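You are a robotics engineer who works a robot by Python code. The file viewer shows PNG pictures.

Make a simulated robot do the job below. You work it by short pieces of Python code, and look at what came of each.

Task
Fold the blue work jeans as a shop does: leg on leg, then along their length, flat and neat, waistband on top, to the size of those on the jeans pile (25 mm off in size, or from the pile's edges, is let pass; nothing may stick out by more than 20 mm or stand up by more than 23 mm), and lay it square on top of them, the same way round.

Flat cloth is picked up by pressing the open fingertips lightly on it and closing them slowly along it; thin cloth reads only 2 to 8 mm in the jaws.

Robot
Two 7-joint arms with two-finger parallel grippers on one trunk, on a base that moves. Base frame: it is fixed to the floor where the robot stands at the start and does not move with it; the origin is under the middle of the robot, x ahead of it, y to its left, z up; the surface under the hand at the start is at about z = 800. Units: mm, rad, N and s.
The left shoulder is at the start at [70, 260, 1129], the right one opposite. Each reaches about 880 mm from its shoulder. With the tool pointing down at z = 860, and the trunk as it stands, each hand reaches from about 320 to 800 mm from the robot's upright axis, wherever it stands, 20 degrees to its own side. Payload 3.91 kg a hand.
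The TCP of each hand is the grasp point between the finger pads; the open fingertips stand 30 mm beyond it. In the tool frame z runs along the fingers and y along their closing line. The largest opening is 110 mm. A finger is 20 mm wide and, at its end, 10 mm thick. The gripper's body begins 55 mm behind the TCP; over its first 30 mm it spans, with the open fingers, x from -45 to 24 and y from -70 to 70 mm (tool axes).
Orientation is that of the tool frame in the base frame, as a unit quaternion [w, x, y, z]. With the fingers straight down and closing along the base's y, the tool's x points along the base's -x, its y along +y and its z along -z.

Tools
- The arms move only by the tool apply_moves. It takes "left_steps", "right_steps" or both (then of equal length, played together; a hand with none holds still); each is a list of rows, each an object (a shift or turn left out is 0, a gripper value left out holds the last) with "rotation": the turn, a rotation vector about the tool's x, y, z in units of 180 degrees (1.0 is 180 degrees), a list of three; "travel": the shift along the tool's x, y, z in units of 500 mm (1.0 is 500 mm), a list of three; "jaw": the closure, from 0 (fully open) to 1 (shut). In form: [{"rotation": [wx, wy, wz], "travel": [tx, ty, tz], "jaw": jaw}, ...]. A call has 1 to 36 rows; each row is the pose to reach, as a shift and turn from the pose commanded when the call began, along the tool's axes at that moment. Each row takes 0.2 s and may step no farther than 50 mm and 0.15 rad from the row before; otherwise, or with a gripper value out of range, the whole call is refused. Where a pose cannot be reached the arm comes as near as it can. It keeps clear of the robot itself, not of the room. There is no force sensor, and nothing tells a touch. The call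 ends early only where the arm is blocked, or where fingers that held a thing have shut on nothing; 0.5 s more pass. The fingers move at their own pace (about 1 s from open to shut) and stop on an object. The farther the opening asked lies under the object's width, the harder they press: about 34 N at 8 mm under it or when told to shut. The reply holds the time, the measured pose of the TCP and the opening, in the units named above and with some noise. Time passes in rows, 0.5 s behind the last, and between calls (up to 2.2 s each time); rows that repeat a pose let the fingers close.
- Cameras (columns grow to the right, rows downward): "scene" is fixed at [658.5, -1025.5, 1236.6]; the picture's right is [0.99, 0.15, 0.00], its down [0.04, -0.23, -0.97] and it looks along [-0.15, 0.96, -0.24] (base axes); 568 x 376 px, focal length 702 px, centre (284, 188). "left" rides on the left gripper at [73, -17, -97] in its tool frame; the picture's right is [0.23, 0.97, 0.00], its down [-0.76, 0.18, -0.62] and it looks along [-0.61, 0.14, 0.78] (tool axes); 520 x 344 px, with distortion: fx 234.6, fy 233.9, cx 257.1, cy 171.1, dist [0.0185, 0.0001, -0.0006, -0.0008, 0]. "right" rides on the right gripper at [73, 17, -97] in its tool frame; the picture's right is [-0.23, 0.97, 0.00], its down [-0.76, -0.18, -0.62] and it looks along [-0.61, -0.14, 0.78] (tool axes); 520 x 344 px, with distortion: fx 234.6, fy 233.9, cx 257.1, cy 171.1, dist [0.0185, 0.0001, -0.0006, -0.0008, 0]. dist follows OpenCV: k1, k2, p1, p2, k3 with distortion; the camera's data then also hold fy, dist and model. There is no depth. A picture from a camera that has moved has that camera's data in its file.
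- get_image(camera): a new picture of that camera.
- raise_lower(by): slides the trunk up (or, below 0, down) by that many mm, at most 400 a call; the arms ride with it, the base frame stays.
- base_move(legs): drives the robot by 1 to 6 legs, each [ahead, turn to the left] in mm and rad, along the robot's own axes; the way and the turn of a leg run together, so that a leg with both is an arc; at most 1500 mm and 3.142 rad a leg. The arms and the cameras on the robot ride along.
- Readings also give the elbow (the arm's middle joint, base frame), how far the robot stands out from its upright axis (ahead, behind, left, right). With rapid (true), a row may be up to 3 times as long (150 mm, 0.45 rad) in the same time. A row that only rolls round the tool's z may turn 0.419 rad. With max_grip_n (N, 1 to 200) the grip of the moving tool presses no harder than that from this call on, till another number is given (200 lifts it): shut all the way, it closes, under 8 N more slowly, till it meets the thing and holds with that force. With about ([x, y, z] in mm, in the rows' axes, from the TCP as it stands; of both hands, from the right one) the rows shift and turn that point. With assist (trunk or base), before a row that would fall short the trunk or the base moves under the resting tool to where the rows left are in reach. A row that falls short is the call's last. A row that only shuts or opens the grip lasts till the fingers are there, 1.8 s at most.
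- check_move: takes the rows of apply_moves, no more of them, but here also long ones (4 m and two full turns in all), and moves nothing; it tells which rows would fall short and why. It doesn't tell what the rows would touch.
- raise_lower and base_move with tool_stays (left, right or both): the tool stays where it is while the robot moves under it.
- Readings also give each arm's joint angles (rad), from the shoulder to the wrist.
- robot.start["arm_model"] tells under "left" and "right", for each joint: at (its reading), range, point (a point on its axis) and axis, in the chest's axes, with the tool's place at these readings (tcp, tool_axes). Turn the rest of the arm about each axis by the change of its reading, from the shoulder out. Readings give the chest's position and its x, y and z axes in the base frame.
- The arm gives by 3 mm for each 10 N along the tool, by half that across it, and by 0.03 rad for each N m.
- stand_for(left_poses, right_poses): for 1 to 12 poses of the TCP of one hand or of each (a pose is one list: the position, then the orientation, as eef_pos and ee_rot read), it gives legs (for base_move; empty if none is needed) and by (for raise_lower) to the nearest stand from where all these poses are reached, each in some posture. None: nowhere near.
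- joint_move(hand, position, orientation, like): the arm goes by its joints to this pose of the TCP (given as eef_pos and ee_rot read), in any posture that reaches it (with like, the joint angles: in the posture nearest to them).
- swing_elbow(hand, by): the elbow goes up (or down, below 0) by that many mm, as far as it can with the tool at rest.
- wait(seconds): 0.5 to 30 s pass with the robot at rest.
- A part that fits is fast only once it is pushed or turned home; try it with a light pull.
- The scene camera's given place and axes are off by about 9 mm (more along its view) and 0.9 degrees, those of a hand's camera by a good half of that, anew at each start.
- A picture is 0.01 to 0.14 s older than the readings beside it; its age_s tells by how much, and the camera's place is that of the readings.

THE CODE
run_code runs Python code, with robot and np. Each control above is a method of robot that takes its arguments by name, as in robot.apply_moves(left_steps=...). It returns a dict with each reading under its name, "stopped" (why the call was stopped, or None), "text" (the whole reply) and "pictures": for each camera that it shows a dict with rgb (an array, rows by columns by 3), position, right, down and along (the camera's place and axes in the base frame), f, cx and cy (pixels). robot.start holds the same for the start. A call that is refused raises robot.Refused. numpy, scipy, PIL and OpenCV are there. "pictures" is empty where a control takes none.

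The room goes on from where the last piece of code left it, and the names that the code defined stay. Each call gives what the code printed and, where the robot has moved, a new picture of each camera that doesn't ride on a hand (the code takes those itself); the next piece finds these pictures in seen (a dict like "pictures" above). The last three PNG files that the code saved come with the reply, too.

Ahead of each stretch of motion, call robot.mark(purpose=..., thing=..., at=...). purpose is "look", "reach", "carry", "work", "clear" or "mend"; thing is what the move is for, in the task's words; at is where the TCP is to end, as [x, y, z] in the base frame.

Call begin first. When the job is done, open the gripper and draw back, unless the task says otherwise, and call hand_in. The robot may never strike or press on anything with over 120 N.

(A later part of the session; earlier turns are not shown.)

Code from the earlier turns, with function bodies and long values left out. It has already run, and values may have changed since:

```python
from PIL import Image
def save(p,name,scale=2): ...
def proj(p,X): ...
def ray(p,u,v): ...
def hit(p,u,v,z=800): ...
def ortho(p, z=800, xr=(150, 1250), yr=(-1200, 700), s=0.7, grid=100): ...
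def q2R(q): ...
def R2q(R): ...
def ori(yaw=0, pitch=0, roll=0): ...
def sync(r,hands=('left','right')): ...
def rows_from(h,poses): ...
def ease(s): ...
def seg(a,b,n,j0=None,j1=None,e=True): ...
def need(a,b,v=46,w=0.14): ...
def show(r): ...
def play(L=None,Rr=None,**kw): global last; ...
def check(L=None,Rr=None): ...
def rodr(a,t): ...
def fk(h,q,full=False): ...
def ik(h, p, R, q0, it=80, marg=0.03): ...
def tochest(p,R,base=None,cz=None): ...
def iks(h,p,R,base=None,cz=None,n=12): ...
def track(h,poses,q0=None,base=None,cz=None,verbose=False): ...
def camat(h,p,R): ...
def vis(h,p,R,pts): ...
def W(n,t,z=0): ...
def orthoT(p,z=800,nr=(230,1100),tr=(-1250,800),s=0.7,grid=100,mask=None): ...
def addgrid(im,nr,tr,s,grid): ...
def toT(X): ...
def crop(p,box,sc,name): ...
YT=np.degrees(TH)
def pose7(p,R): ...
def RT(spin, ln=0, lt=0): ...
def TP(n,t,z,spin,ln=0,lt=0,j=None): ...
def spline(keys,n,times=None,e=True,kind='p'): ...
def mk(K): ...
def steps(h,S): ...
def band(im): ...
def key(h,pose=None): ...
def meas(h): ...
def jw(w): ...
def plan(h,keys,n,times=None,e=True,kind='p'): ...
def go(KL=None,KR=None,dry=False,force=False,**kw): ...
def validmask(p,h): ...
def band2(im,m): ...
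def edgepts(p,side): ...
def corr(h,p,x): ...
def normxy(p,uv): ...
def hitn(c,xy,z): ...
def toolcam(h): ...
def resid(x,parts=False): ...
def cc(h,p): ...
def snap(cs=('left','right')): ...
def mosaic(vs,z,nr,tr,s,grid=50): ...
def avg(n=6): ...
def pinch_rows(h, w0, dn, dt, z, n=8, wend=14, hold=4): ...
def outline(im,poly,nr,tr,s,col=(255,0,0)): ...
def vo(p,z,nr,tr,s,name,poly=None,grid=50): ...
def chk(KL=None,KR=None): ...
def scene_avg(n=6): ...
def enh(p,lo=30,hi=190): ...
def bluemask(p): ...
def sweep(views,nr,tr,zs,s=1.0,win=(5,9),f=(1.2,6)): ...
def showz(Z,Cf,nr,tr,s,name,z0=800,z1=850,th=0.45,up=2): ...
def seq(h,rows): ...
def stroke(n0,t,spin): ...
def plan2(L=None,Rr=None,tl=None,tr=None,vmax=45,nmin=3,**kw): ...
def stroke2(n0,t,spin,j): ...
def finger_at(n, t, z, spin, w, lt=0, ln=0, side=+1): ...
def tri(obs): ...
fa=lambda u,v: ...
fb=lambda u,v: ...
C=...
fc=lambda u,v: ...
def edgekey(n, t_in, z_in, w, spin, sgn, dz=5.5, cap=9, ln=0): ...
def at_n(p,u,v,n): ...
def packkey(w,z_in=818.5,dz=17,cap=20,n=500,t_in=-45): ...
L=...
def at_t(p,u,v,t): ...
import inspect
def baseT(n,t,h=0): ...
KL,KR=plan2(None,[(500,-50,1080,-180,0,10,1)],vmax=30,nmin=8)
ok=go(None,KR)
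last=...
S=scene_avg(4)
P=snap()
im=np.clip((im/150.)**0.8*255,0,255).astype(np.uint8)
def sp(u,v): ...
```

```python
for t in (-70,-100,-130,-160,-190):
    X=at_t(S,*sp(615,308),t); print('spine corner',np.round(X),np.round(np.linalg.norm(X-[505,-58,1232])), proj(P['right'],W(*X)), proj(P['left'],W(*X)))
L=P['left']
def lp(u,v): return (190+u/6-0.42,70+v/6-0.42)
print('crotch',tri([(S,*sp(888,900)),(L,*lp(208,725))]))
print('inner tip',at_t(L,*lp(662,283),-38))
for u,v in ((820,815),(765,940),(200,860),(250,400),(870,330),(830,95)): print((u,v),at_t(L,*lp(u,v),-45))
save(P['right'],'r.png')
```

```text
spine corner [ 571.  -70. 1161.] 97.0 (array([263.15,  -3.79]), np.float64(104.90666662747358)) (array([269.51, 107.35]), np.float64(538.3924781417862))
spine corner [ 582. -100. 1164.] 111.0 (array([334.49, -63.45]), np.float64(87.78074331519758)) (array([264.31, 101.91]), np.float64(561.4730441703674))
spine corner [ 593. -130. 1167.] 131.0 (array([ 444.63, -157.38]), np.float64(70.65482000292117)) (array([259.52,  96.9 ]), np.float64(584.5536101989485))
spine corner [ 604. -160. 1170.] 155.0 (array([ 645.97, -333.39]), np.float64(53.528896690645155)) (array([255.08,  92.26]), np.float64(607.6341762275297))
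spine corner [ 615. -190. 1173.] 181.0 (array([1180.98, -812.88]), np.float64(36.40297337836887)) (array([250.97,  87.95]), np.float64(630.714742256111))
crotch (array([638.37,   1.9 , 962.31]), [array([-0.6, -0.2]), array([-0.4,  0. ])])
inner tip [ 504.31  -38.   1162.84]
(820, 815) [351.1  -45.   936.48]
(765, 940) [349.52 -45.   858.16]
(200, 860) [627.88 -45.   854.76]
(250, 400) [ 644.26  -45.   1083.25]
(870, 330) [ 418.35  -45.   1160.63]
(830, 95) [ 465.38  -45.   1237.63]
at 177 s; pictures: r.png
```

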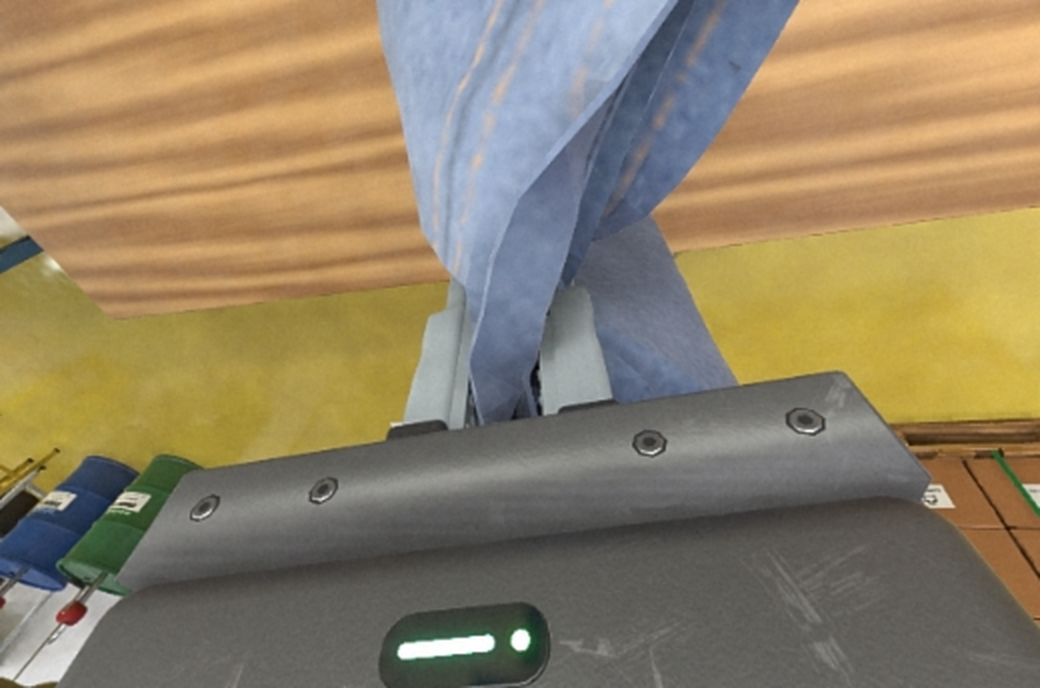

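```python
def h2(u,v,z): 
    X=hit(S,u/2-.25,v/2-.25,z); return np.round(toT(X))
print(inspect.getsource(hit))
for nm,(u,v,z) in dict(farR_top=(805,530,832),farR_bot=(800,556,802),farmid=(680,507,835),farL=(585,493,835),hemL_top=(352,640,825),hemL_bot=(350,678,802),hem_mid=(460,690,802),spinecorner=(620,748,802),spine2=(700,722,802),crotch=(780,600,810)).items():
    print(nm,h2(u,v,z))
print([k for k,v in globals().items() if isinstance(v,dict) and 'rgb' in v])
```

```text
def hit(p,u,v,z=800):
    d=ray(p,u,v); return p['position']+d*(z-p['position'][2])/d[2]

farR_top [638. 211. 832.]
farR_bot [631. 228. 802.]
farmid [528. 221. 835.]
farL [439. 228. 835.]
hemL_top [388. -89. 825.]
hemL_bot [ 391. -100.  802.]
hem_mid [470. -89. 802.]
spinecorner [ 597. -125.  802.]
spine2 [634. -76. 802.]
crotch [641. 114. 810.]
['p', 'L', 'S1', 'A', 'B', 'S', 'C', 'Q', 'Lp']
at 177 s; pictures: none, as the robot has not moved
```

```python
robot.mark(purpose='carry',thing='folded blue work jeans',at=W(545,-550,1230).tolist())
last=robot.raise_lower(by=40); sync(last); show(last)
last=robot.base_move(legs=[[0,-np.pi/2+0.005],[455,0],[70,np.pi/2]]); sync(last); show(last); print(last['stopped'])
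b=last['robot x, y, heading']; print(toT([b[0],b[1],0]),np.degrees(b[2])-YT); print(meas('right'),meas('left'))
P=snap(); save(P['right'],'r.png'); save(P['left'],'l.png')
```

```text
t 178.2 stopped None base [128.8, -16.4, -0.222] chest z 1347.4
  left [696.5, 225.2, 1274.3] [0.593, 0.408, -0.505, 0.475] w 109.1 q [1.253, 1.262, -1.574, 1.585, 0.51, 1.255, -1.405] el [466.0, 536.0, 1302.0]
  right [477.2, -161.4, 1229.0] [-0.084, 0.99, -0.109, 0.009] w 14.9 q [2.142, 0.316, -1.716, 2.281, -1.068, 0.354, 0.49] el [426.0, -438.0, 1543.0]
t 188.8 stopped None base [66.2, -519.9, -0.257] chest z 1347.4
  left [638.8, -296.9, 1275.2] [0.601, 0.399, -0.513, 0.465] w 109.1 q [1.25, 1.264, -1.569, 1.583, 0.51, 1.257, -1.405] el [420.0, 22.0, 1302.0]
  right [406.2, -675.9, 1229.6] [-0.087, 0.988, -0.125, 0.01] w 14.2 q [2.138, 0.321, -1.712, 2.281, -1.066, 0.354, 0.485] el [346.0, -952.0, 1542.0]
None
[ 176.3  -493.56    0.  ] -2.3250153348621563
[ 541.99 -567.67 1200.06 -182.02    0.24   10.05] [ 686.62 -182.42 1279.85   88.15   -3.44  -98.86]
at 189 s; pictures: scene, r.png, l.png
```

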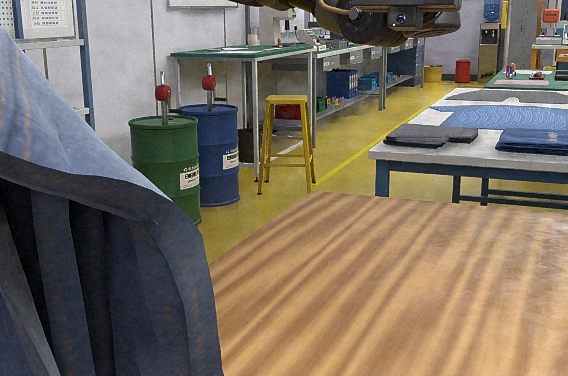

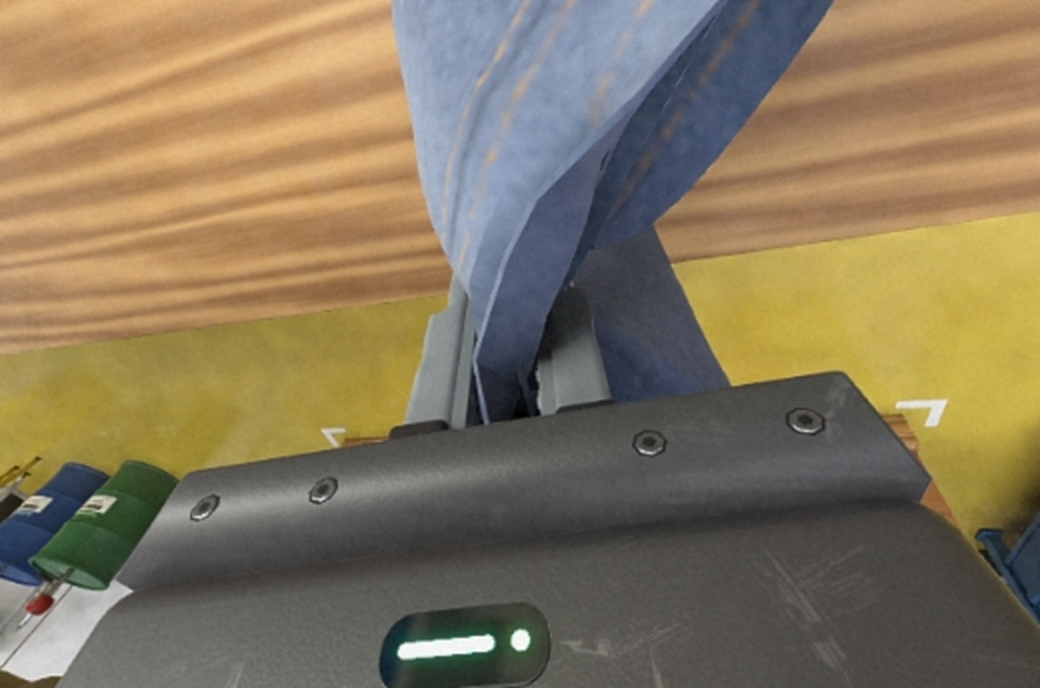

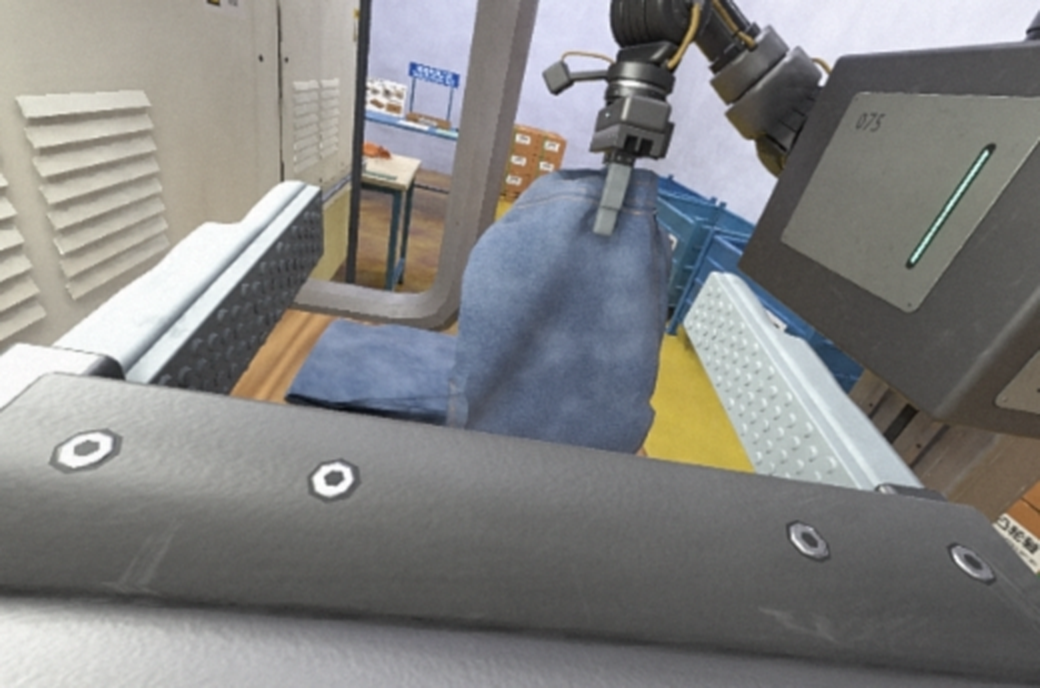

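```python
print(key('right'),key('left'))
for ln in (10,15,20):
    KL,KR=plan2([(740,-470,1040,90,0,-76,0)],[(740,-715,1200,-228,7,6,1),(915,-803,1183,-272,ln,0,1)],tr=[0,.5,1],vmax=32)
    print(ln,len(KR),chk(KL,KR))
q,w=track('right',mk(KR)); print(q,w)
```

```text
[np.float64(541.9888450687689), np.float64(-567.6731514141588), np.float64(1200.060398744094), np.float64(-182.02129906776594), np.float64(0.23988053597024506), np.float64(10.047946703079122), 1.0] [np.float64(686.6211686884379), np.float64(-182.42012062730785), np.float64(1279.852629136344), np.float64(88.14996730219643), np.float64(-3.444594203850079), np.float64(-98.86188808077424), 0.0]
10 19 every row is in reach
15 19 every row is in reach
20 19 every row is in reach
[ 1.92  0.32 -2.07  0.93 -1.15  0.3   0.67] 0.018190951375662727
at 192 s; pictures: scene
```

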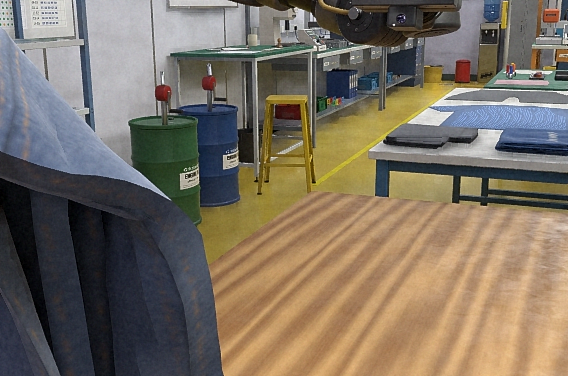

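```python
pts=np.array([W(n,t,z) for n in np.linspace(520,960,12) for t in np.linspace(-650,-940,7) for z in (840,880)])
for k in [(740,-470,1040,90,0,-76),(740,-490,1010,90,0,-70),(740,-490,1010,90,0,-62),(760,-500,990,90,0,-65),(760,-500,990,100,0,-65),(760,-520,1020,90,0,-55),(760,-520,1020,90,0,-45),(760,-480,960,90,0,-70),(760,-540,1060,90,0,-40)]:
    p,R,_=TP(*k); c=camat('left',p,R)
    print(k,round(vis('left',p,R,pts),2),np.round(toT(c['position'])),np.round(proj(c,np.array([W(915,-665,845),W(915,-927,845),W(545,-665,845),W(545,-927,845),W(915,-800,1180)]))[0]).tolist())
```

```text
(740, -470, 1040, 90, 0, -76) 0.95 [ 757. -363. 1140.] [[135.0, 115.0], [176.0, 43.0], [340.0, 157.0], [324.0, 80.0], [113.0, -296.0]]
(740, -490, 1010, 90, 0, -70) 0.94 [ 757. -394. 1121.] [[128.0, 91.0], [173.0, 6.0], [355.0, 140.0], [339.0, 51.0], [41.0, -609.0]]
(740, -490, 1010, 90, 0, -62) 0.73 [ 757. -411. 1133.] [[128.0, 67.0], [173.0, -36.0], [362.0, 121.0], [353.0, 18.0], [-117.0, -1260.0]]
(760, -500, 990, 90, 0, -65) 0.8 [ 777. -414. 1109.] [[137.0, 74.0], [182.0, -25.0], [379.0, 128.0], [362.0, 27.0], [-47.0, -1261.0]]
(760, -500, 990, 100, 0, -65) 0.75 [ 789. -413. 1105.] [[128.0, 50.0], [188.0, -42.0], [360.0, 145.0], [355.0, 48.0], [152.0, -1455.0]]
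(760, -520, 1020, 90, 0, -55) 0.66 [ 777. -456. 1152.] [[139.0, 71.0], [180.0, -57.0], [377.0, 125.0], [376.0, 4.0], [-525.0, -3095.0]]
(760, -520, 1020, 90, 0, -45) 0.41 [ 777. -480. 1161.] [[139.0, 39.0], [177.0, -131.0], [389.0, 100.0], [405.0, -49.0], [-140681742895.0, -594205997146.0]]
(760, -480, 960, 90, 0, -70) 0.8 [ 777. -384. 1071.] [[137.0, 60.0], [183.0, -22.0], [384.0, 118.0], [359.0, 29.0], [22.0, -1089.0]]
(760, -540, 1060, 90, 0, -40) 0.46 [ 777. -512. 1204.] [[145.0, 53.0], [177.0, -124.0], [377.0, 108.0], [403.0, -44.0], [-50126.0, -174763.0]]
at 192 s; pictures: none, as the robot has not moved
```

```python
robot.mark(purpose='carry',thing='folded blue work jeans',at=W(905,-803,1213).tolist())
KL,KR=plan2([(735,-490,1040,88,0,-80,0)],[(735,-715,1200,-228,6,6,1),(910,-803,1185,-272,10,0,1)],tr=[0,.5,1],vmax=28)
print(len(KR)); go(KL,KR)
P=snap(); save(P['right'],'r.png'); save(P['left'],'l.png')
```

```text
21
left max step [23.95  0.02]
right max step [27.22  0.1 ]
t 197.3 stopped None base [66.2, -519.9, -0.257] chest z 1347.4
  left [619.3, -607.7, 1046.0] [-0.495, -0.469, 0.606, -0.41] w 109.1 q [1.258, 0.59, -1.941, 1.475, 0.204, 0.586, -1.984] el [546.0, -181.0, 1235.0]
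  right [711.4, -978.3, 1214.6] [0.055, -0.612, 0.786, -0.067] w 14.2 q [1.869, 0.051, -2.52, 0.442, -1.187, 0.899, 0.508] el [423.0, -881.0, 1435.0]
   left tip [ 735.23 -490.08 1040.78   87.87   -0.32  -79.98] cmd [ 735. -490. 1040.   88.    0.  -80.    0.]
   right tip [ 910.06 -802.74 1185.05 -271.79    9.95   -0.05] cmd [ 910. -803. 1185. -272.   10.    0.    1.]
at 198 s; pictures: scene, r.png, l.png
```

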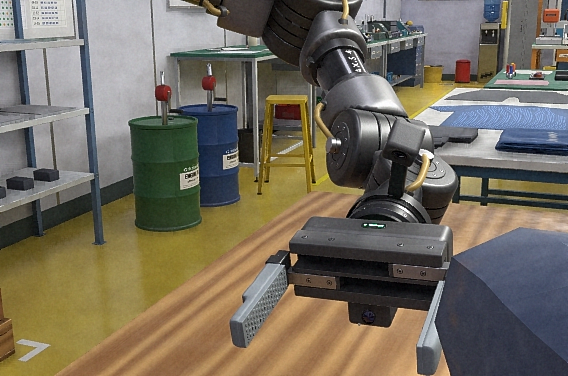

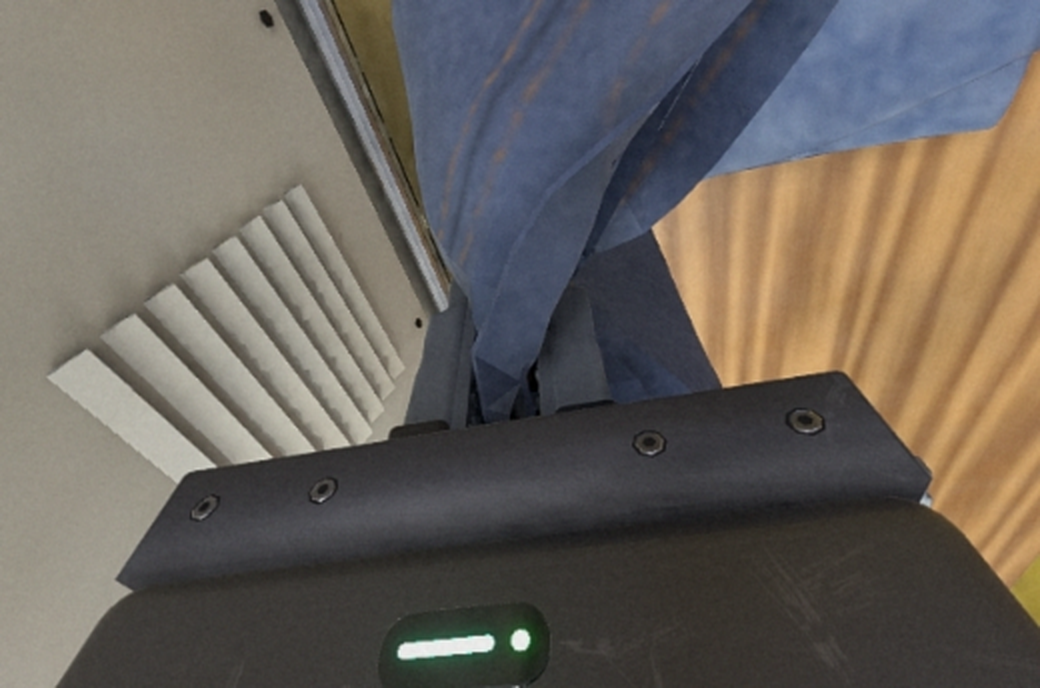

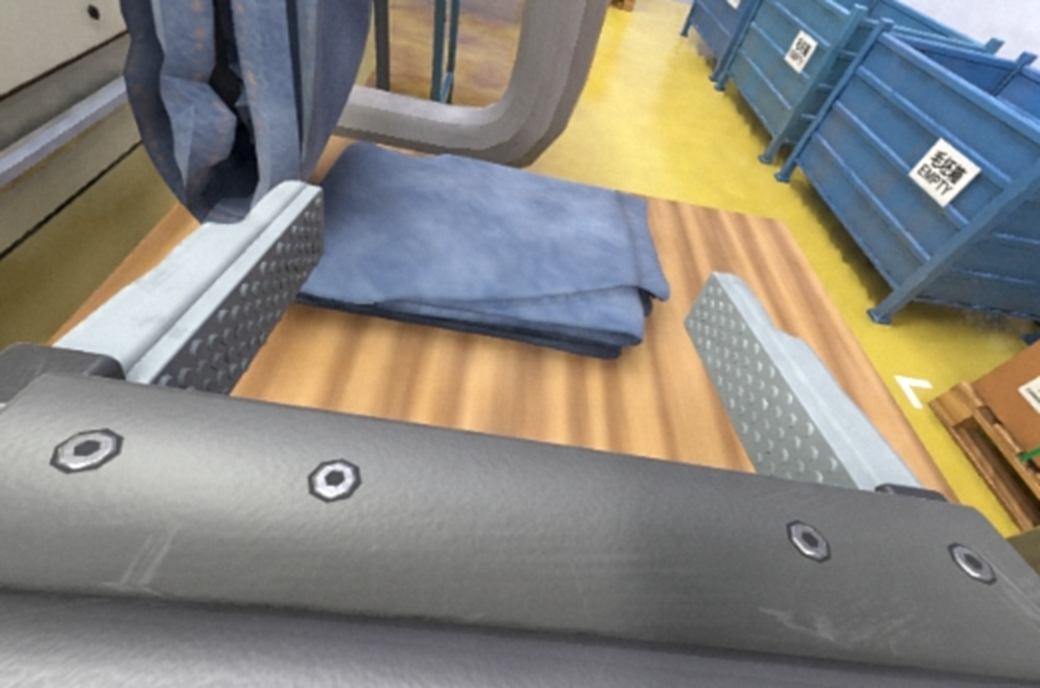

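```python
P=snap(); L=P['left']; Lpile=L
crop(L,(40,0,220,170),6,'l.png')
vo(L,845,(480,1000),(-1000,-600),2,'v.png')
vo(C,845,(480,1000),(-1000,-600),2,'v2.png')
```

```text
at 199 s; pictures: l.png, v.png, v2.png
```

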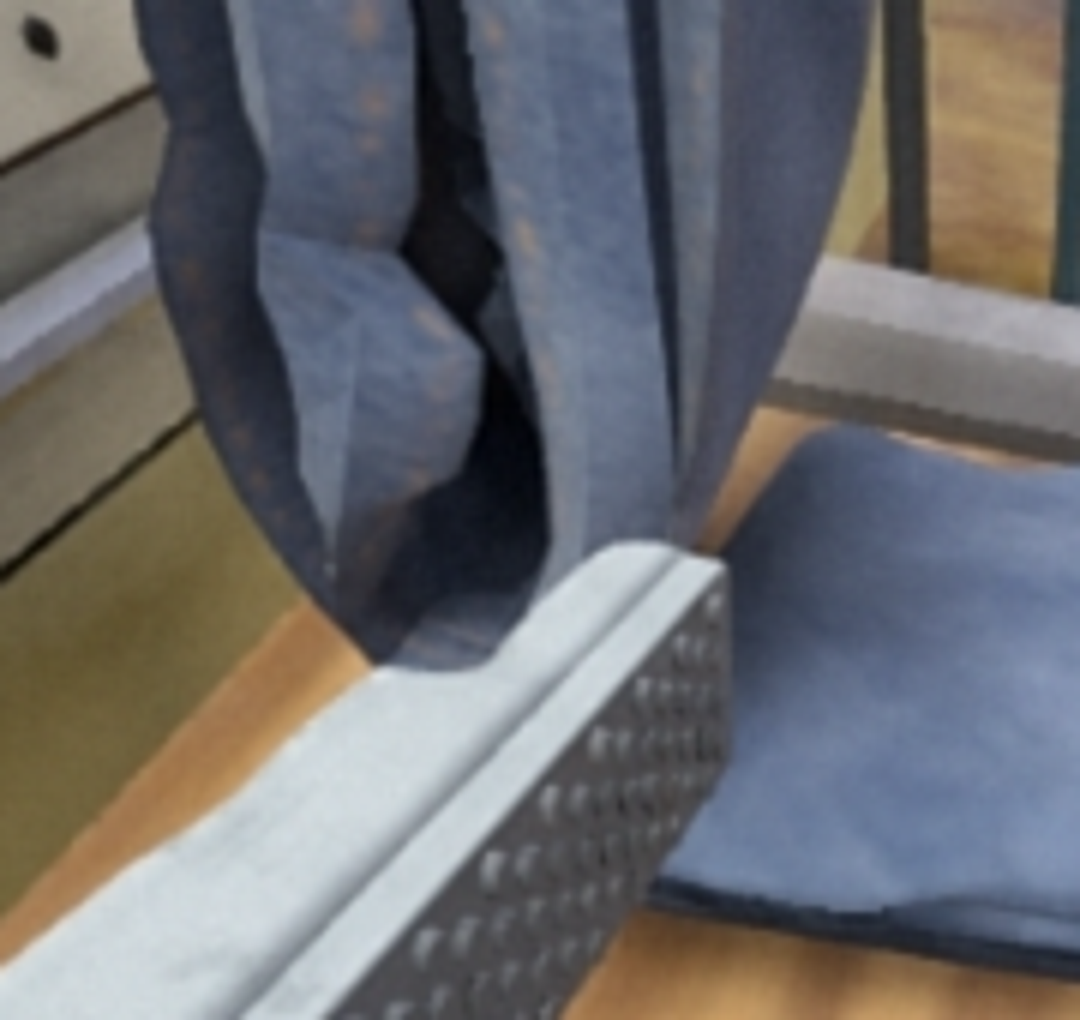

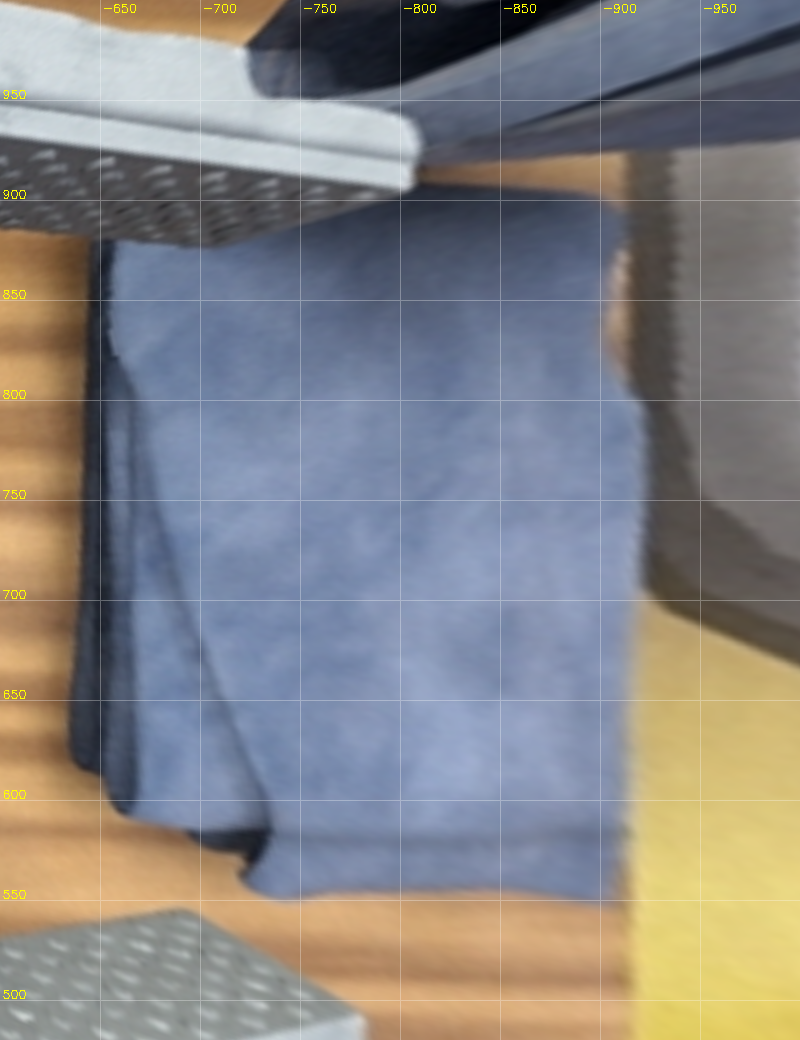

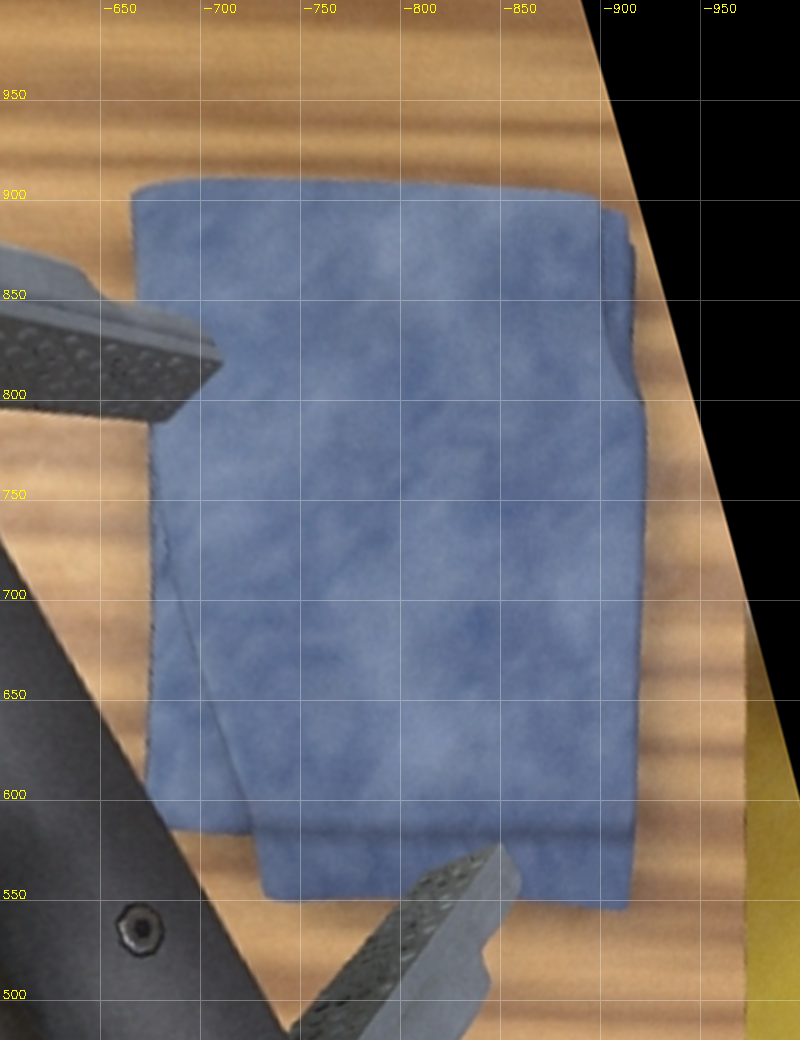

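```python
print([np.round(at_t(L,113,111,t)) for t in (-650,-665,-680)])
robot.mark(purpose='carry',thing='folded blue work jeans',at=W(612,-797,900).tolist())
keys=[(899,-802,1142,-271.5,10,0,1),(870,-801,1118,-271.5,11,0,1),(820,-800,1078,-271,12,0,1),(750,-799,1017,-271,12,0,1),(690,-798,958,-271,12,0,1),(652,-797,920,-271,12,0,1)]
ts=[0,55,95,160,250,335,400]
KR=plan('right',keys,20,ts); KL=plan('left',[(735,-490,1040,88,0,-80,0.9)],20)
go(KL,KR)
P=snap(); save(P['right'],'r.png'); save(P['left'],'l.png'); vo(P['left'],865,(480,1000),(-1000,-600),2,'v.png')
```

```text
[array([ 915., -650.,  908.]), array([ 924., -665.,  895.]), array([ 933., -680.,  883.])]
left max step [0. 0.]
right max step [27.03  0.01]
t 203.8 stopped None base [66.2, -519.9, -0.257] chest z 1347.0
  left [618.0, -607.1, 1046.0] [-0.496, -0.469, 0.603, -0.414] w 11.2 q [1.251, 0.593, -1.936, 1.482, 0.209, 0.581, -1.986] el [545.0, -180.0, 1233.0]
  right [460.1, -916.4, 948.7] [0.065, -0.616, 0.781, -0.081] w 14.2 q [1.496, 0.731, -1.998, 1.946, -1.047, -0.412, 1.127] el [296.0, -1086.0, 1312.0]
   left tip [ 734.01 -489.82 1041.02   88.15    0.18  -80.44] cmd [ 735.  -490.  1040.    88.     0.   -80.     0.9]
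   right tip [ 652.35 -796.29  919.35 -271.07   11.92   -0.12] cmd [ 652. -797.  920. -271.   12.   -0.    1.]
at 204 s; pictures: scene, r.png, l.png, v.png
```

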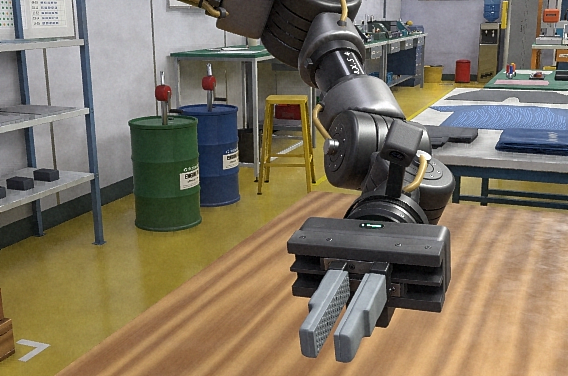

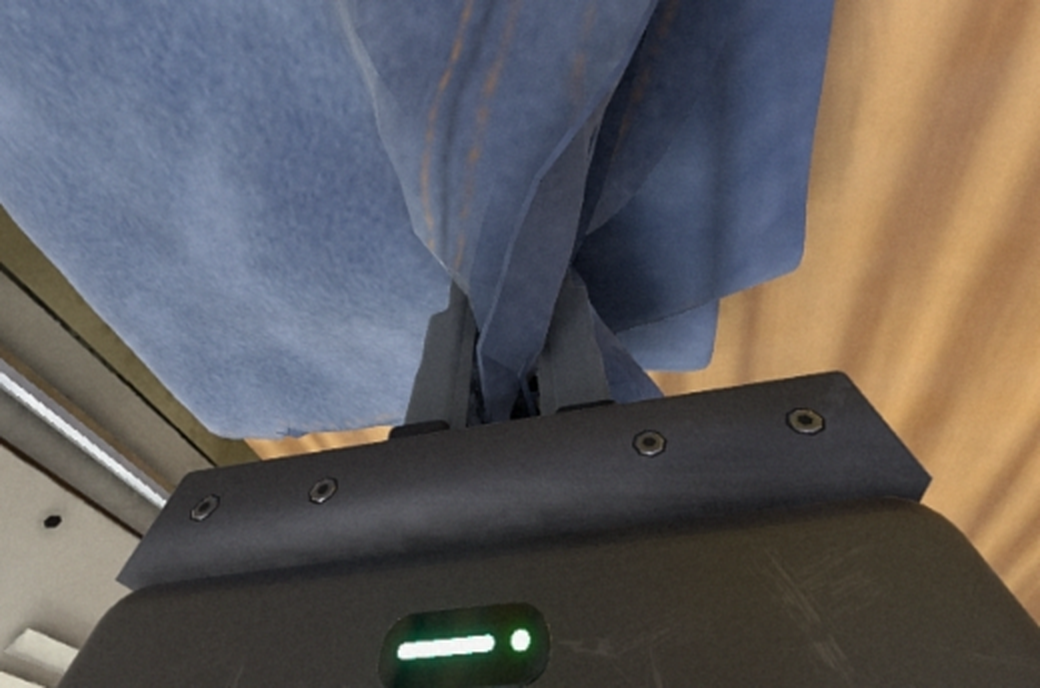

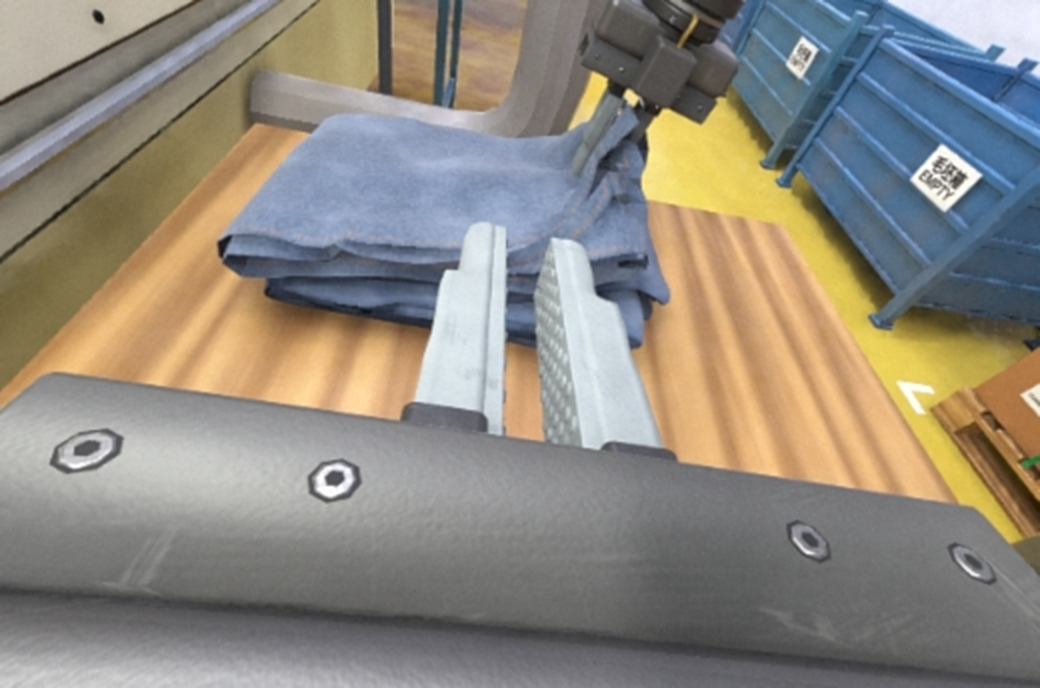

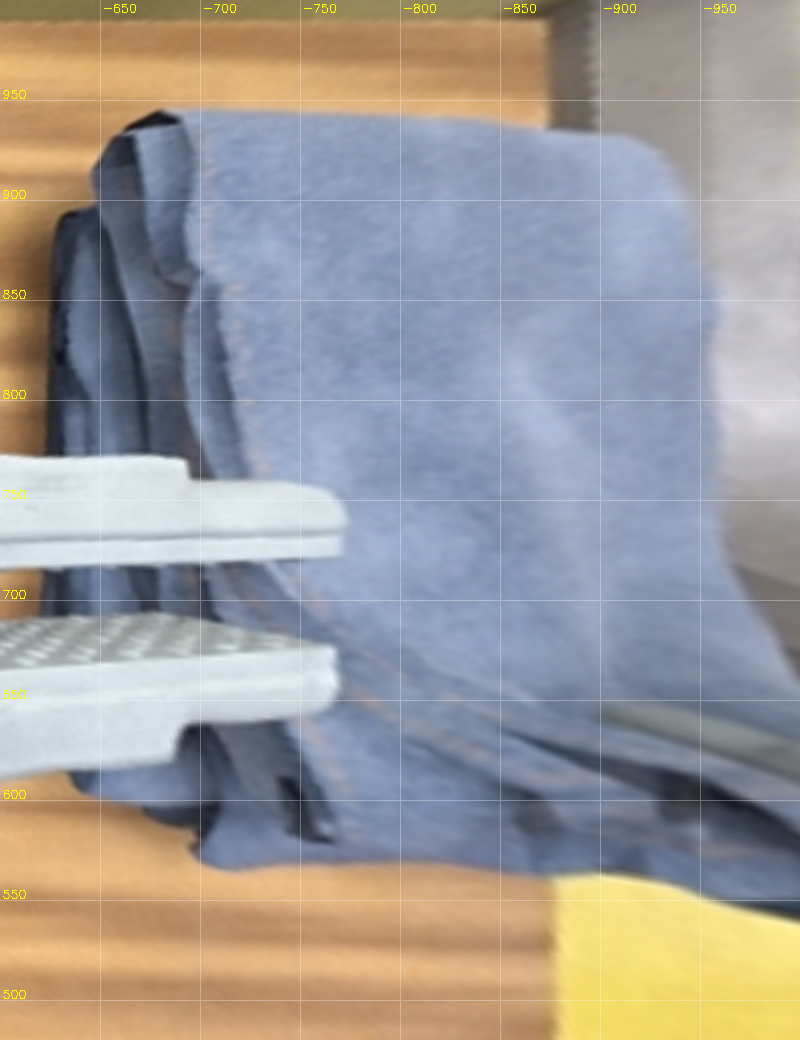

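```python
print(np.round(key('right'),1),meas('right'),last['right_grip_width'])
def avg(c,n=4):
    ps=[robot.get_image(camera=c)['pictures'][c] for i in range(n)]
    p=cc(c,ps[0]); p['rgb']=np.mean([np.asarray(q['rgb']).astype(float) for q in ps],0).astype(np.uint8); return p
L=avg('left'); Rr=avg('right')
crop(L,(95,40,255,180),7,'l.png'); crop(L,(230,30,350,185),7,'l2.png'); vo(Rr,880,(480,1000),(-1000,-600),2,'v.png')
```

```text
[ 652. -797.  920. -271.   12.   -0.    1.] [ 652.35 -796.29  919.35 -271.07   11.92   -0.12] 14.2
at 204 s; pictures: l.png, l2.png, v.png
```

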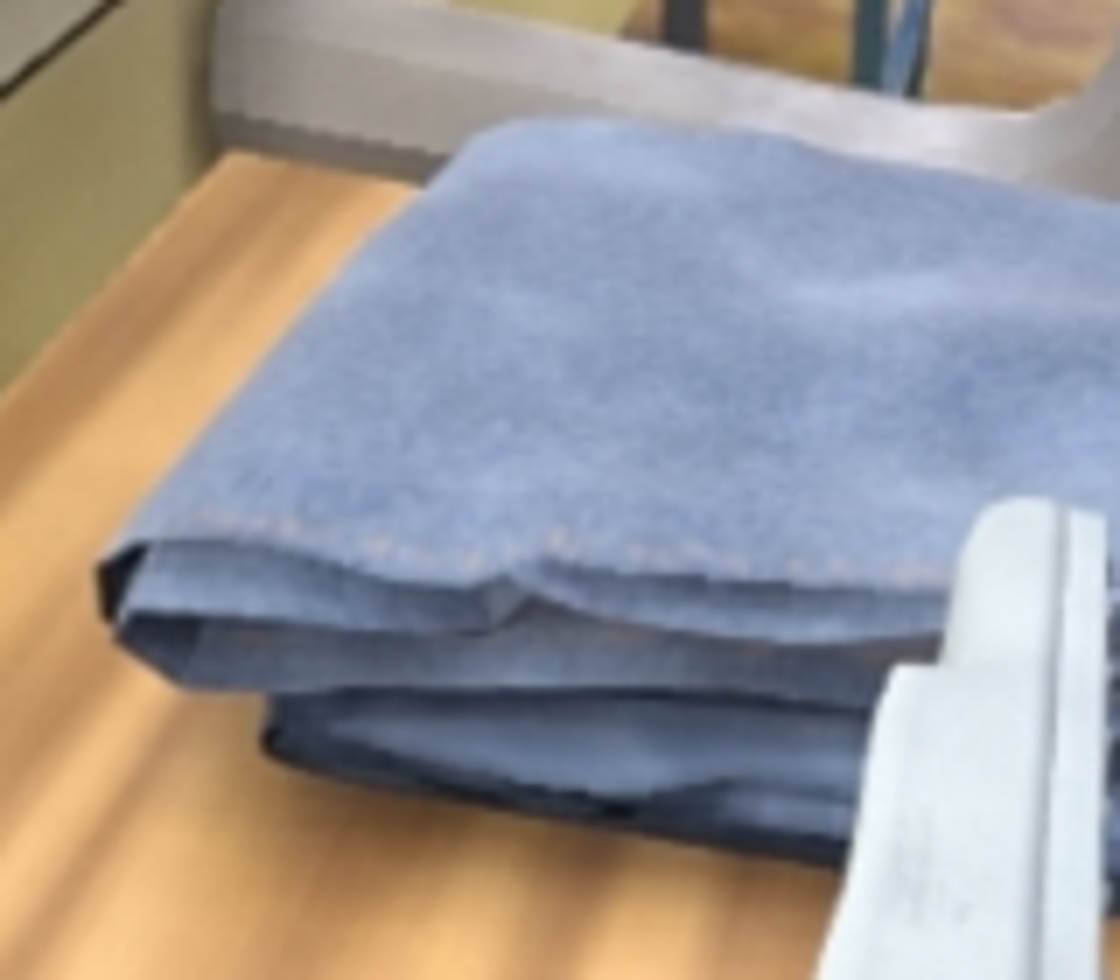

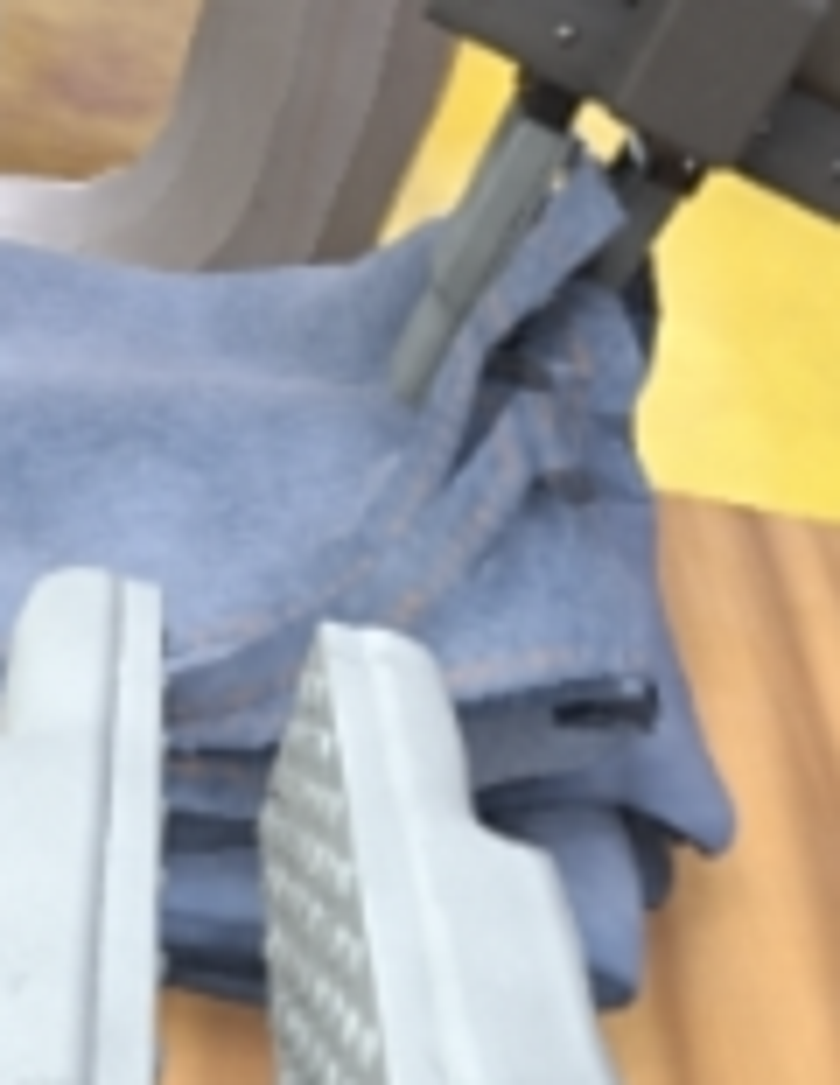

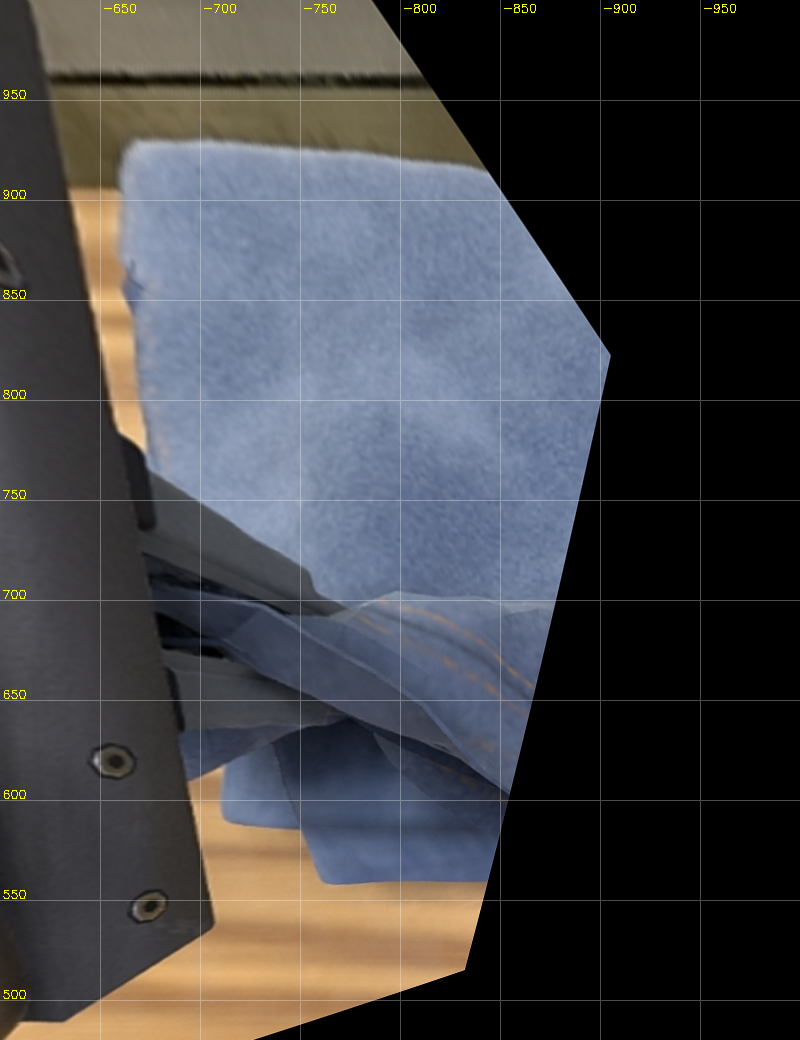

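```python
def lp(u,v): return (95+u/7-.43,40+v/7-.43)
crop(Rr,(70,170,220,240),7,'r.png')
print('corner',tri([(L,*lp(135,540)),(Rr,104,216)]))
print('kink',tri([(L,*lp(530,570)),(Rr,145,217)]))
for nm,(u,v) in dict(apex=(98,575),low=(180,688),pile_far=(263,742),pile_top=(272,705),bot_mid=(700,695),hipmid=(800,580)).items():
    print(nm,[np.round(at_t(L,*lp(u,v),t)) for t in (-650,-660,-670,-680)])
def lp2(u,v): return (230+u/7-.43,30+v/7-.43)
for nm,(u,v) in dict(hemcorner=(655,700),pilehem=(640,990),pilehemtop=(635,830),pilewaist=(735,830)).items():
    print(nm,[np.round(at_t(L,*lp2(u,v),t)) for t in (-660,-675,-690,-730)])
print('finger',at_t(L,*lp2(405,405),-787))
```

```text
corner (array([ 928.24, -669.46,  882.26]), [array([0.2, 0.3]), array([-0.4,  0.1])])
kink (array([ 848.  , -674.13,  888.33]), [array([0.5, 0.6]), array([-0.9,  0.3])])
apex [array([ 926., -650.,  889.]), array([ 932., -660.,  880.]), array([ 939., -670.,  871.]), array([ 945., -680.,  862.])]
low [array([ 917., -650.,  861.]), array([ 923., -660.,  851.]), array([ 929., -670.,  841.]), array([ 935., -680.,  831.])]
pile_far [array([ 902., -650.,  848.]), array([ 908., -660.,  838.]), array([ 914., -670.,  828.]), array([ 919., -680.,  817.])]
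pile_top [array([ 898., -650.,  860.]), array([ 904., -660.,  850.]), array([ 909., -670.,  840.]), array([ 915., -680.,  830.])]
bot_mid [array([ 808., -650.,  883.]), array([ 810., -660.,  874.]), array([ 812., -670.,  865.]), array([ 814., -680.,  856.])]
hipmid [array([ 788., -650.,  918.]), array([ 789., -660.,  910.]), array([ 790., -670.,  903.]), array([ 792., -680.,  895.])]
hemcorner [array([ 624., -660.,  933.]), array([ 618., -675.,  923.]), array([ 611., -690.,  913.]), array([ 592., -730.,  885.])]
pilehem [array([ 593., -660.,  848.]), array([ 584., -675.,  833.]), array([ 576., -690.,  818.]), array([ 553., -730.,  778.])]
pilehemtop [array([ 614., -660.,  898.]), array([ 607., -675.,  886.]), array([ 600., -690.,  874.]), array([ 580., -730.,  841.])]
pilewaist [array([ 593., -660.,  903.]), array([ 584., -675.,  891.]), array([ 576., -690.,  879.]), array([ 553., -730.,  847.])]
finger [ 667.67 -787.    921.86]
at 204 s; pictures: r.png
```

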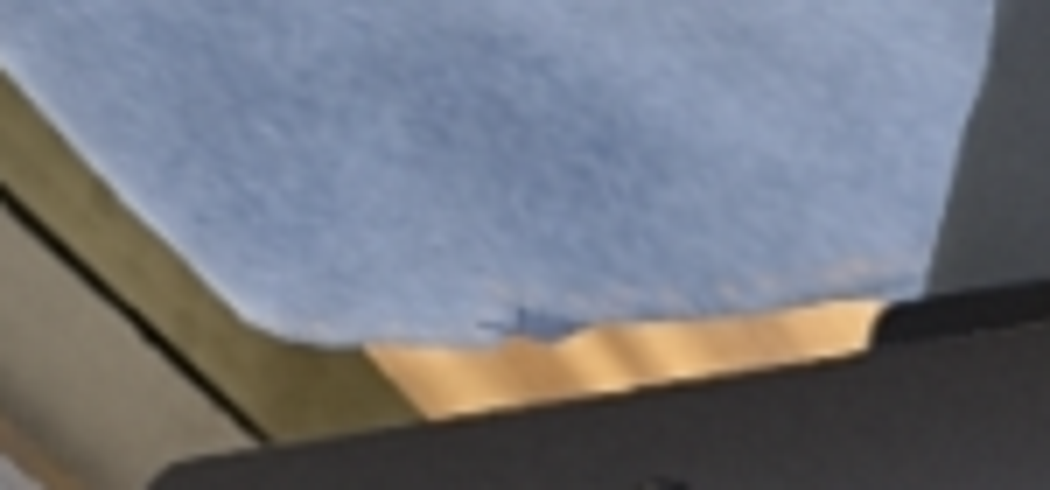

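```python
KR=plan('right',[(632,-796.5,896,-270.5,11,0,1),(623,-796,874,-270,10,0,1)],7,[0,.55,1])
go(None,KR)
L=avg('left'); Rr=avg('right')
crop(L,(95,30,350,185),4,'l.png'); save(Rr,'r.png'); vo(Rr,880,(480,1000),(-1000,-600),2,'v.png')
```

```text
right max step [9.79 0.01]
t 205.5 stopped None base [66.2, -519.9, -0.257] chest z 1347.0
  left [618.2, -606.9, 1046.2] [-0.495, -0.469, 0.603, -0.414] w 11.2 q [1.251, 0.593, -1.936, 1.482, 0.209, 0.581, -1.986] el [545.0, -180.0, 1233.0]
  right [434.0, -909.5, 905.1] [0.059, -0.622, 0.777, -0.07] w 14.2 q [1.391, 0.733, -2.018, 1.932, -0.981, -0.48, 1.073] el [289.0, -1085.0, 1280.0]
   left tip [ 734.2  -489.57 1041.19   88.15    0.26  -80.38] cmd [ 735.  -490.  1040.    88.     0.   -80.     0.9]
   right tip [ 624.65 -794.97  875.6  -270.24   10.51    0.22] cmd [ 623. -796.  874. -270.   10.    0.    1.]
at 206 s; pictures: scene, l.png, r.png, v.png
```

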